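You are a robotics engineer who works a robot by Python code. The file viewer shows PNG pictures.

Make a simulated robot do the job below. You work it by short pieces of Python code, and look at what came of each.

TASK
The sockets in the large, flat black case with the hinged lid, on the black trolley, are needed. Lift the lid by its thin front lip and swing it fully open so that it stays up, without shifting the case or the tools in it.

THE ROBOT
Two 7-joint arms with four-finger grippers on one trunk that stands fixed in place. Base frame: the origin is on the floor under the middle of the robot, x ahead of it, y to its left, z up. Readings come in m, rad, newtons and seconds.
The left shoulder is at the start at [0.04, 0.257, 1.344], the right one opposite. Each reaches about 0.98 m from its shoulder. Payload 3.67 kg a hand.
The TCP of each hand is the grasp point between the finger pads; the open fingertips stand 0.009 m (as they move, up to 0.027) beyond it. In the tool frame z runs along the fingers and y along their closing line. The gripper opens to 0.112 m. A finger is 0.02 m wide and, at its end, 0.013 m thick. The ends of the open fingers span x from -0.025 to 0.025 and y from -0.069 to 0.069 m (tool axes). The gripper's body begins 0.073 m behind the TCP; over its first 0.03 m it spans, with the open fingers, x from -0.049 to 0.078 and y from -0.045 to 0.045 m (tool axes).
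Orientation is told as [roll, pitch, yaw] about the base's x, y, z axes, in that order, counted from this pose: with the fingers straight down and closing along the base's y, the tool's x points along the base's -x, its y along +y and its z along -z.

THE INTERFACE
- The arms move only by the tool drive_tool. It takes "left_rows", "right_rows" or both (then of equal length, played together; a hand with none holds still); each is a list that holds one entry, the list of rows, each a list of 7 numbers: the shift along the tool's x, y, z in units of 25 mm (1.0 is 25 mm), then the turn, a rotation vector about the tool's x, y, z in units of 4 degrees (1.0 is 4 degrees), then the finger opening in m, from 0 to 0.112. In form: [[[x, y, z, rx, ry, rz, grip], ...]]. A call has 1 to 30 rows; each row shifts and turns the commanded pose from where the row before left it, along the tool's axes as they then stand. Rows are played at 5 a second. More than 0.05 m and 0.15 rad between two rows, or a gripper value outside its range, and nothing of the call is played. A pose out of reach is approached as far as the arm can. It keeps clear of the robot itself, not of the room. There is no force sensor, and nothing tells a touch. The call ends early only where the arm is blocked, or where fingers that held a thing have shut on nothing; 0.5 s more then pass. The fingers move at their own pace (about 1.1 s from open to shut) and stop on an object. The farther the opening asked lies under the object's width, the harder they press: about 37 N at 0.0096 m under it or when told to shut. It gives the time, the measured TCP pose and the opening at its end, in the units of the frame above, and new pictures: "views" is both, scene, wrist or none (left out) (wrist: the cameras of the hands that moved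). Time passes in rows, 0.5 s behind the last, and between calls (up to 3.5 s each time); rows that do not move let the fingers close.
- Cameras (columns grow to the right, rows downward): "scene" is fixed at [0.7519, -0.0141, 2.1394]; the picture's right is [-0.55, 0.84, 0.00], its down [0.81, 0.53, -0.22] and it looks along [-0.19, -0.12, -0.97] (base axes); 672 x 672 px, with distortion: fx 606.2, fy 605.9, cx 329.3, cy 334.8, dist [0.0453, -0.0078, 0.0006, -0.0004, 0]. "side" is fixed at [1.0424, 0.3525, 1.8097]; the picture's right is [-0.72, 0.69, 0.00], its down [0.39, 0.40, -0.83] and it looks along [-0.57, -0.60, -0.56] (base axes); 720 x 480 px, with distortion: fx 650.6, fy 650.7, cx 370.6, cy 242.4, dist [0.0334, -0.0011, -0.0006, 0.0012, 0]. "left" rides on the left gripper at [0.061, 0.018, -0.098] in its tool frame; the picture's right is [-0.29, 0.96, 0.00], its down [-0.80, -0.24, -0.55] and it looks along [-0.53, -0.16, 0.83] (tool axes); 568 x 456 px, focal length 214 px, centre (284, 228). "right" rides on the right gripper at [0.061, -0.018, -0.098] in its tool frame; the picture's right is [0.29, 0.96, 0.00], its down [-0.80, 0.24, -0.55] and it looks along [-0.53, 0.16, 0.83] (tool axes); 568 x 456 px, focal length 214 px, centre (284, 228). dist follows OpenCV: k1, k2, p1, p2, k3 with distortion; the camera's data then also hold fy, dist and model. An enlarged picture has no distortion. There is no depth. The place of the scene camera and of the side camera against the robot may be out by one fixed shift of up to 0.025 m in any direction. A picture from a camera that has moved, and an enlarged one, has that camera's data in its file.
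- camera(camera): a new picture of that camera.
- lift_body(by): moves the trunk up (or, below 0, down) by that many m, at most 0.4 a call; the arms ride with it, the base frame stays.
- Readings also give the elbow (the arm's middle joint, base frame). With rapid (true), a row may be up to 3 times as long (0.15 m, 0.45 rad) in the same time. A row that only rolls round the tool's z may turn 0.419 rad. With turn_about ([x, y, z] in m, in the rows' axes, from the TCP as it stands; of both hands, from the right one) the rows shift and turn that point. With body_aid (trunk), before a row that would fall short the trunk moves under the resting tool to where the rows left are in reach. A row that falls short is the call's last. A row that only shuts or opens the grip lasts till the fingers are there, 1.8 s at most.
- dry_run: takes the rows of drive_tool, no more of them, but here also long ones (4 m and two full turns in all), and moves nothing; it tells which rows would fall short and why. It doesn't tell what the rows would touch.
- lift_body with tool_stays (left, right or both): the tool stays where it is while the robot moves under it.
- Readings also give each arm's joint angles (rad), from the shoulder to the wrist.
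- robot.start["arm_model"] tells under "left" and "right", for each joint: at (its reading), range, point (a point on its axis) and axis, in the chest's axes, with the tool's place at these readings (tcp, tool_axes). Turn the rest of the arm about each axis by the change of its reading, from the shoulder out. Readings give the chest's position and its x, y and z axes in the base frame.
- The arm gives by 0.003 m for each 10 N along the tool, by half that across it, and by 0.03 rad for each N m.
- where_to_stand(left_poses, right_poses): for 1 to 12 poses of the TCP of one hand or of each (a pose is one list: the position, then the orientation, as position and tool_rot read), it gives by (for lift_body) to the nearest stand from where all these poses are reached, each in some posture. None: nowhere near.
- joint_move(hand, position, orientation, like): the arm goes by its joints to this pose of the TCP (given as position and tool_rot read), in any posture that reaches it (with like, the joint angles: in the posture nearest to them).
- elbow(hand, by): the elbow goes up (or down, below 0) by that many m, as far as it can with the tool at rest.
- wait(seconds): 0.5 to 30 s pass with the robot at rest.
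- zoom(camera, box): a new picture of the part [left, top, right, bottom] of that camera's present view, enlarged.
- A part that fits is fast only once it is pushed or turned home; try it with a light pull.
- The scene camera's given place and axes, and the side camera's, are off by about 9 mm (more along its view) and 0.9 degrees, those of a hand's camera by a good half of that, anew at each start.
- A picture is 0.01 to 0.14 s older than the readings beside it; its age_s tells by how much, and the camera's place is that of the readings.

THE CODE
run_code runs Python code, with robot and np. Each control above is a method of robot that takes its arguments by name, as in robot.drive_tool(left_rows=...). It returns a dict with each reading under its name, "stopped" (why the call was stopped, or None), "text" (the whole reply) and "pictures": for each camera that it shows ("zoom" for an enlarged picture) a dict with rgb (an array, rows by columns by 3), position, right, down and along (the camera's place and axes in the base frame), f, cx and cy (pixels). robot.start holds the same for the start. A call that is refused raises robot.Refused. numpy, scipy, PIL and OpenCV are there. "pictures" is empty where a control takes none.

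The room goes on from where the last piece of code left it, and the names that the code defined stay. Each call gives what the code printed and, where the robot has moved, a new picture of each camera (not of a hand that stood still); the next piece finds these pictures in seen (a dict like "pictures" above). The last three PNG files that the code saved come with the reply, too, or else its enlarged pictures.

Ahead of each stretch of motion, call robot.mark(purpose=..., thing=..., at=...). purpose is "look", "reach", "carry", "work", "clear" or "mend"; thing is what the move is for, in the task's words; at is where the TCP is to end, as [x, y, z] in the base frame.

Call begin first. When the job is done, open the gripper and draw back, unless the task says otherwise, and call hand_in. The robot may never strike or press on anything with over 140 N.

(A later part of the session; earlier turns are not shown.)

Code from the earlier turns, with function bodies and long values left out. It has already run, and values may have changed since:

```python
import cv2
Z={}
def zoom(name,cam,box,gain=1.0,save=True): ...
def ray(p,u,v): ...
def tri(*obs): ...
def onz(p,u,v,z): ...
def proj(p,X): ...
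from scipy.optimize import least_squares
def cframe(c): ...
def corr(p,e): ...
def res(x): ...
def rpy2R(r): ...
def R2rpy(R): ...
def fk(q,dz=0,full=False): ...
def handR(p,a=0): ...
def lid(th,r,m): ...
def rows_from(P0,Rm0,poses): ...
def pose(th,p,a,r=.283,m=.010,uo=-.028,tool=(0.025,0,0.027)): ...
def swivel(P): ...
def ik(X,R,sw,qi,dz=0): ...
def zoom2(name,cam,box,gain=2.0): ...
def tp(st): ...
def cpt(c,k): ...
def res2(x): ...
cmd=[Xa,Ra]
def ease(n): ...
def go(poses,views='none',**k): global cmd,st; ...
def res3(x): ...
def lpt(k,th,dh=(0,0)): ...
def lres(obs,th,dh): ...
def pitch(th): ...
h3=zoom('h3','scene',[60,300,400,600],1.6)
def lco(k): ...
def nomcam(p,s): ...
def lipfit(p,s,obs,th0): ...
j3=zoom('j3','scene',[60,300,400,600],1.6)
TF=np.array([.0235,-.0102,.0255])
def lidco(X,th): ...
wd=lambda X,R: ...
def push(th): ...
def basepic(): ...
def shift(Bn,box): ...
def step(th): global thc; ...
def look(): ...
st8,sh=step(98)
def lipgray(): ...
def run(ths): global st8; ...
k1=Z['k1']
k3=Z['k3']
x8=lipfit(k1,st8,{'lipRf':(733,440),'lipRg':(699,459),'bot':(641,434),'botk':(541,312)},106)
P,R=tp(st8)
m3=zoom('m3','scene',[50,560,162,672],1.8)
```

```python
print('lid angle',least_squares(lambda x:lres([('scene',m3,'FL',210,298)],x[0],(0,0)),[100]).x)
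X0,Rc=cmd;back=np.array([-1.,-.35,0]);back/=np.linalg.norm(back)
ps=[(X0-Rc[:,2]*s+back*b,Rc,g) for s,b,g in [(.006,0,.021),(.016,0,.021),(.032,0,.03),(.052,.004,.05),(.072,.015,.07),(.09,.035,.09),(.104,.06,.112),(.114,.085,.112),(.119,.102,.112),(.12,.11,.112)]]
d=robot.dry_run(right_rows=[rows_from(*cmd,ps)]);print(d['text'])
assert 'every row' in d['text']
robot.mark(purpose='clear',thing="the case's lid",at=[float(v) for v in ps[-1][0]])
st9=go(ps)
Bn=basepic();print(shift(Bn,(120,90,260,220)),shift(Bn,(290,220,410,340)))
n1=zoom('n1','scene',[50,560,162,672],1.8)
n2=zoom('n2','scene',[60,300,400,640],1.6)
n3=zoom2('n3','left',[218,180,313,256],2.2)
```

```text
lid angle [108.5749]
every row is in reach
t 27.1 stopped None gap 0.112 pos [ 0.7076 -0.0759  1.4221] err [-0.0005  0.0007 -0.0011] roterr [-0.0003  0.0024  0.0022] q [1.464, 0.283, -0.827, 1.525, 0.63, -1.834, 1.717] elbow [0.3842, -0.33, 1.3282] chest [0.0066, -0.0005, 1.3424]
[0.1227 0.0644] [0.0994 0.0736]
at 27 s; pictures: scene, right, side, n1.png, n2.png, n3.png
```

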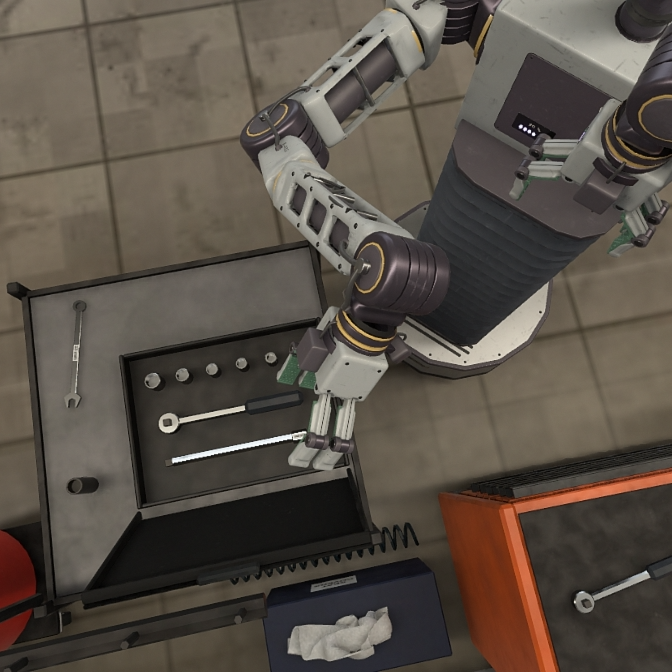

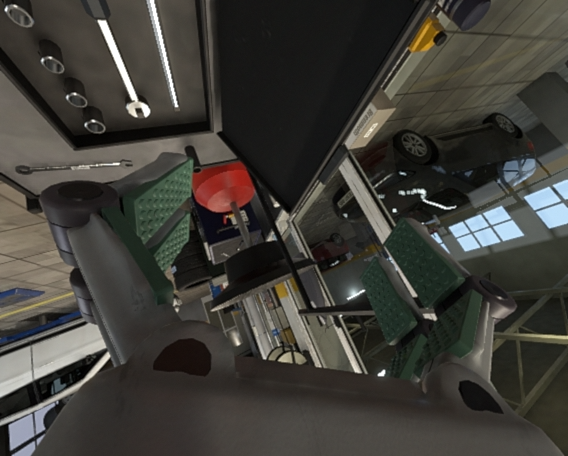

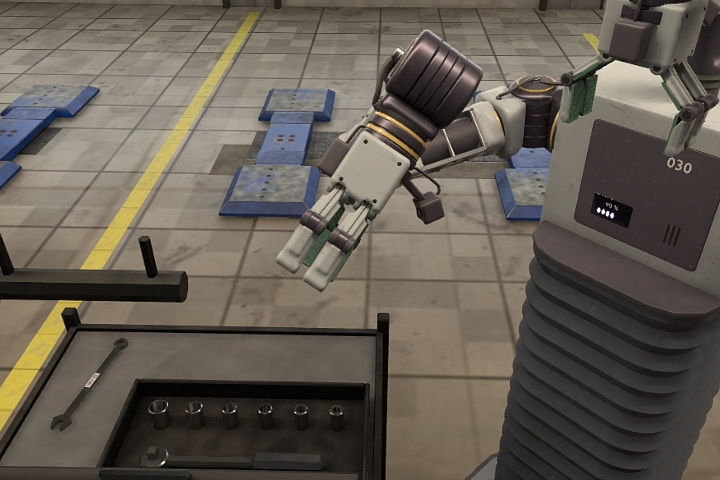

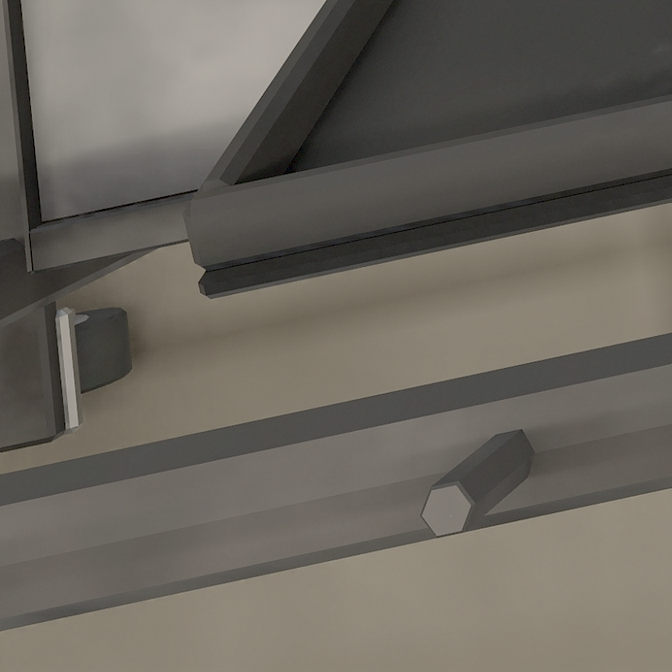

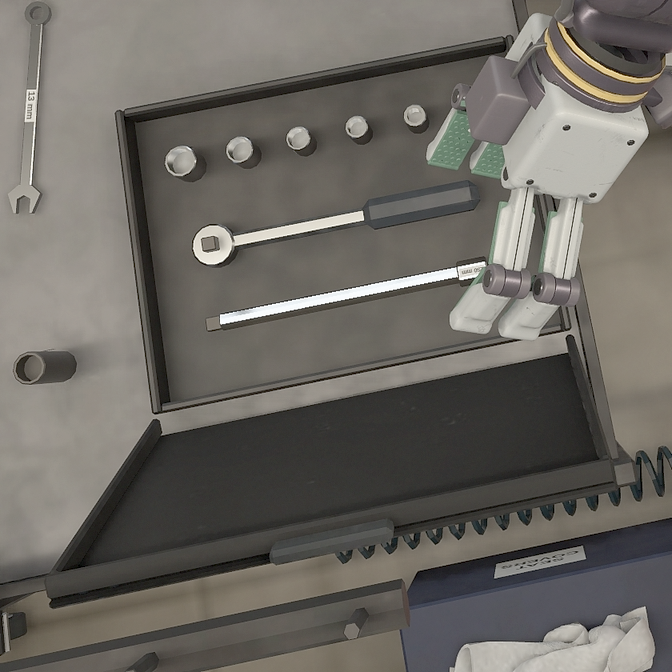

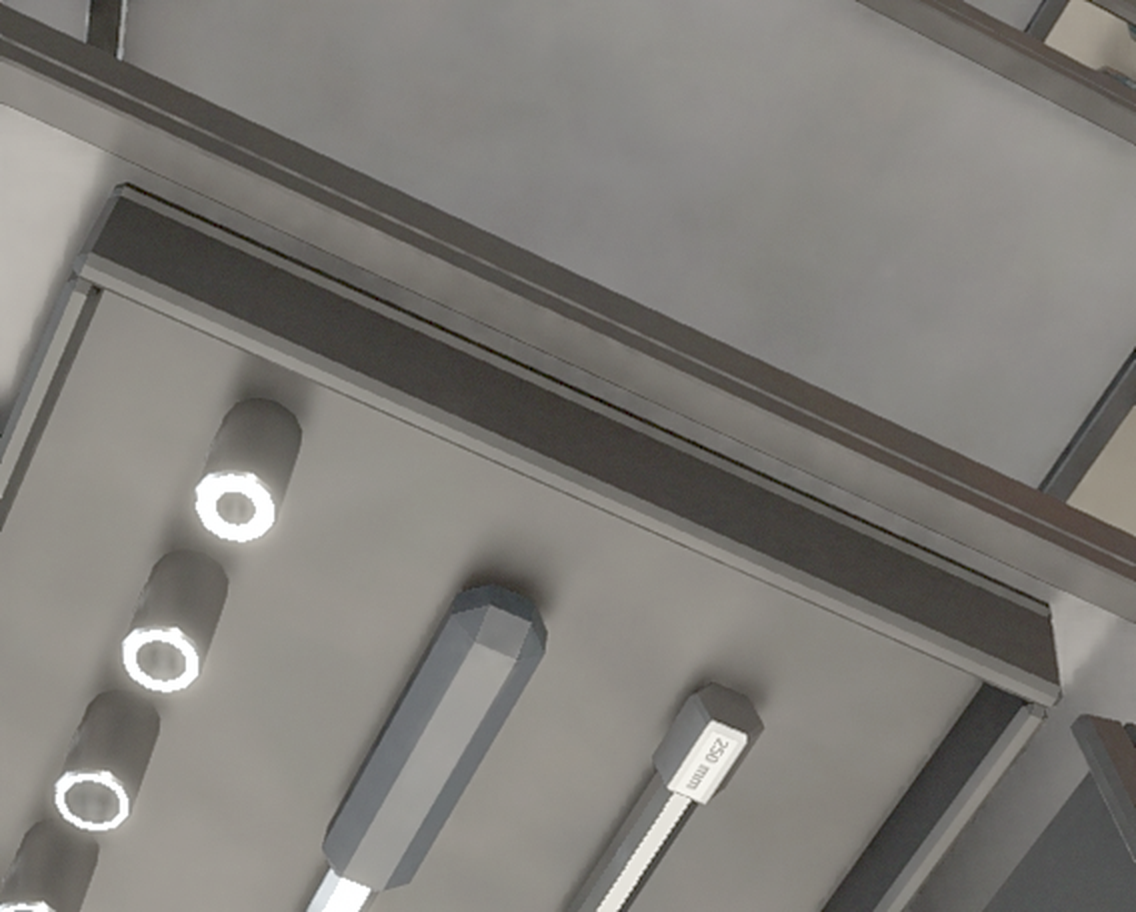

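Request:
hand_in()

```text
Handed in.
```

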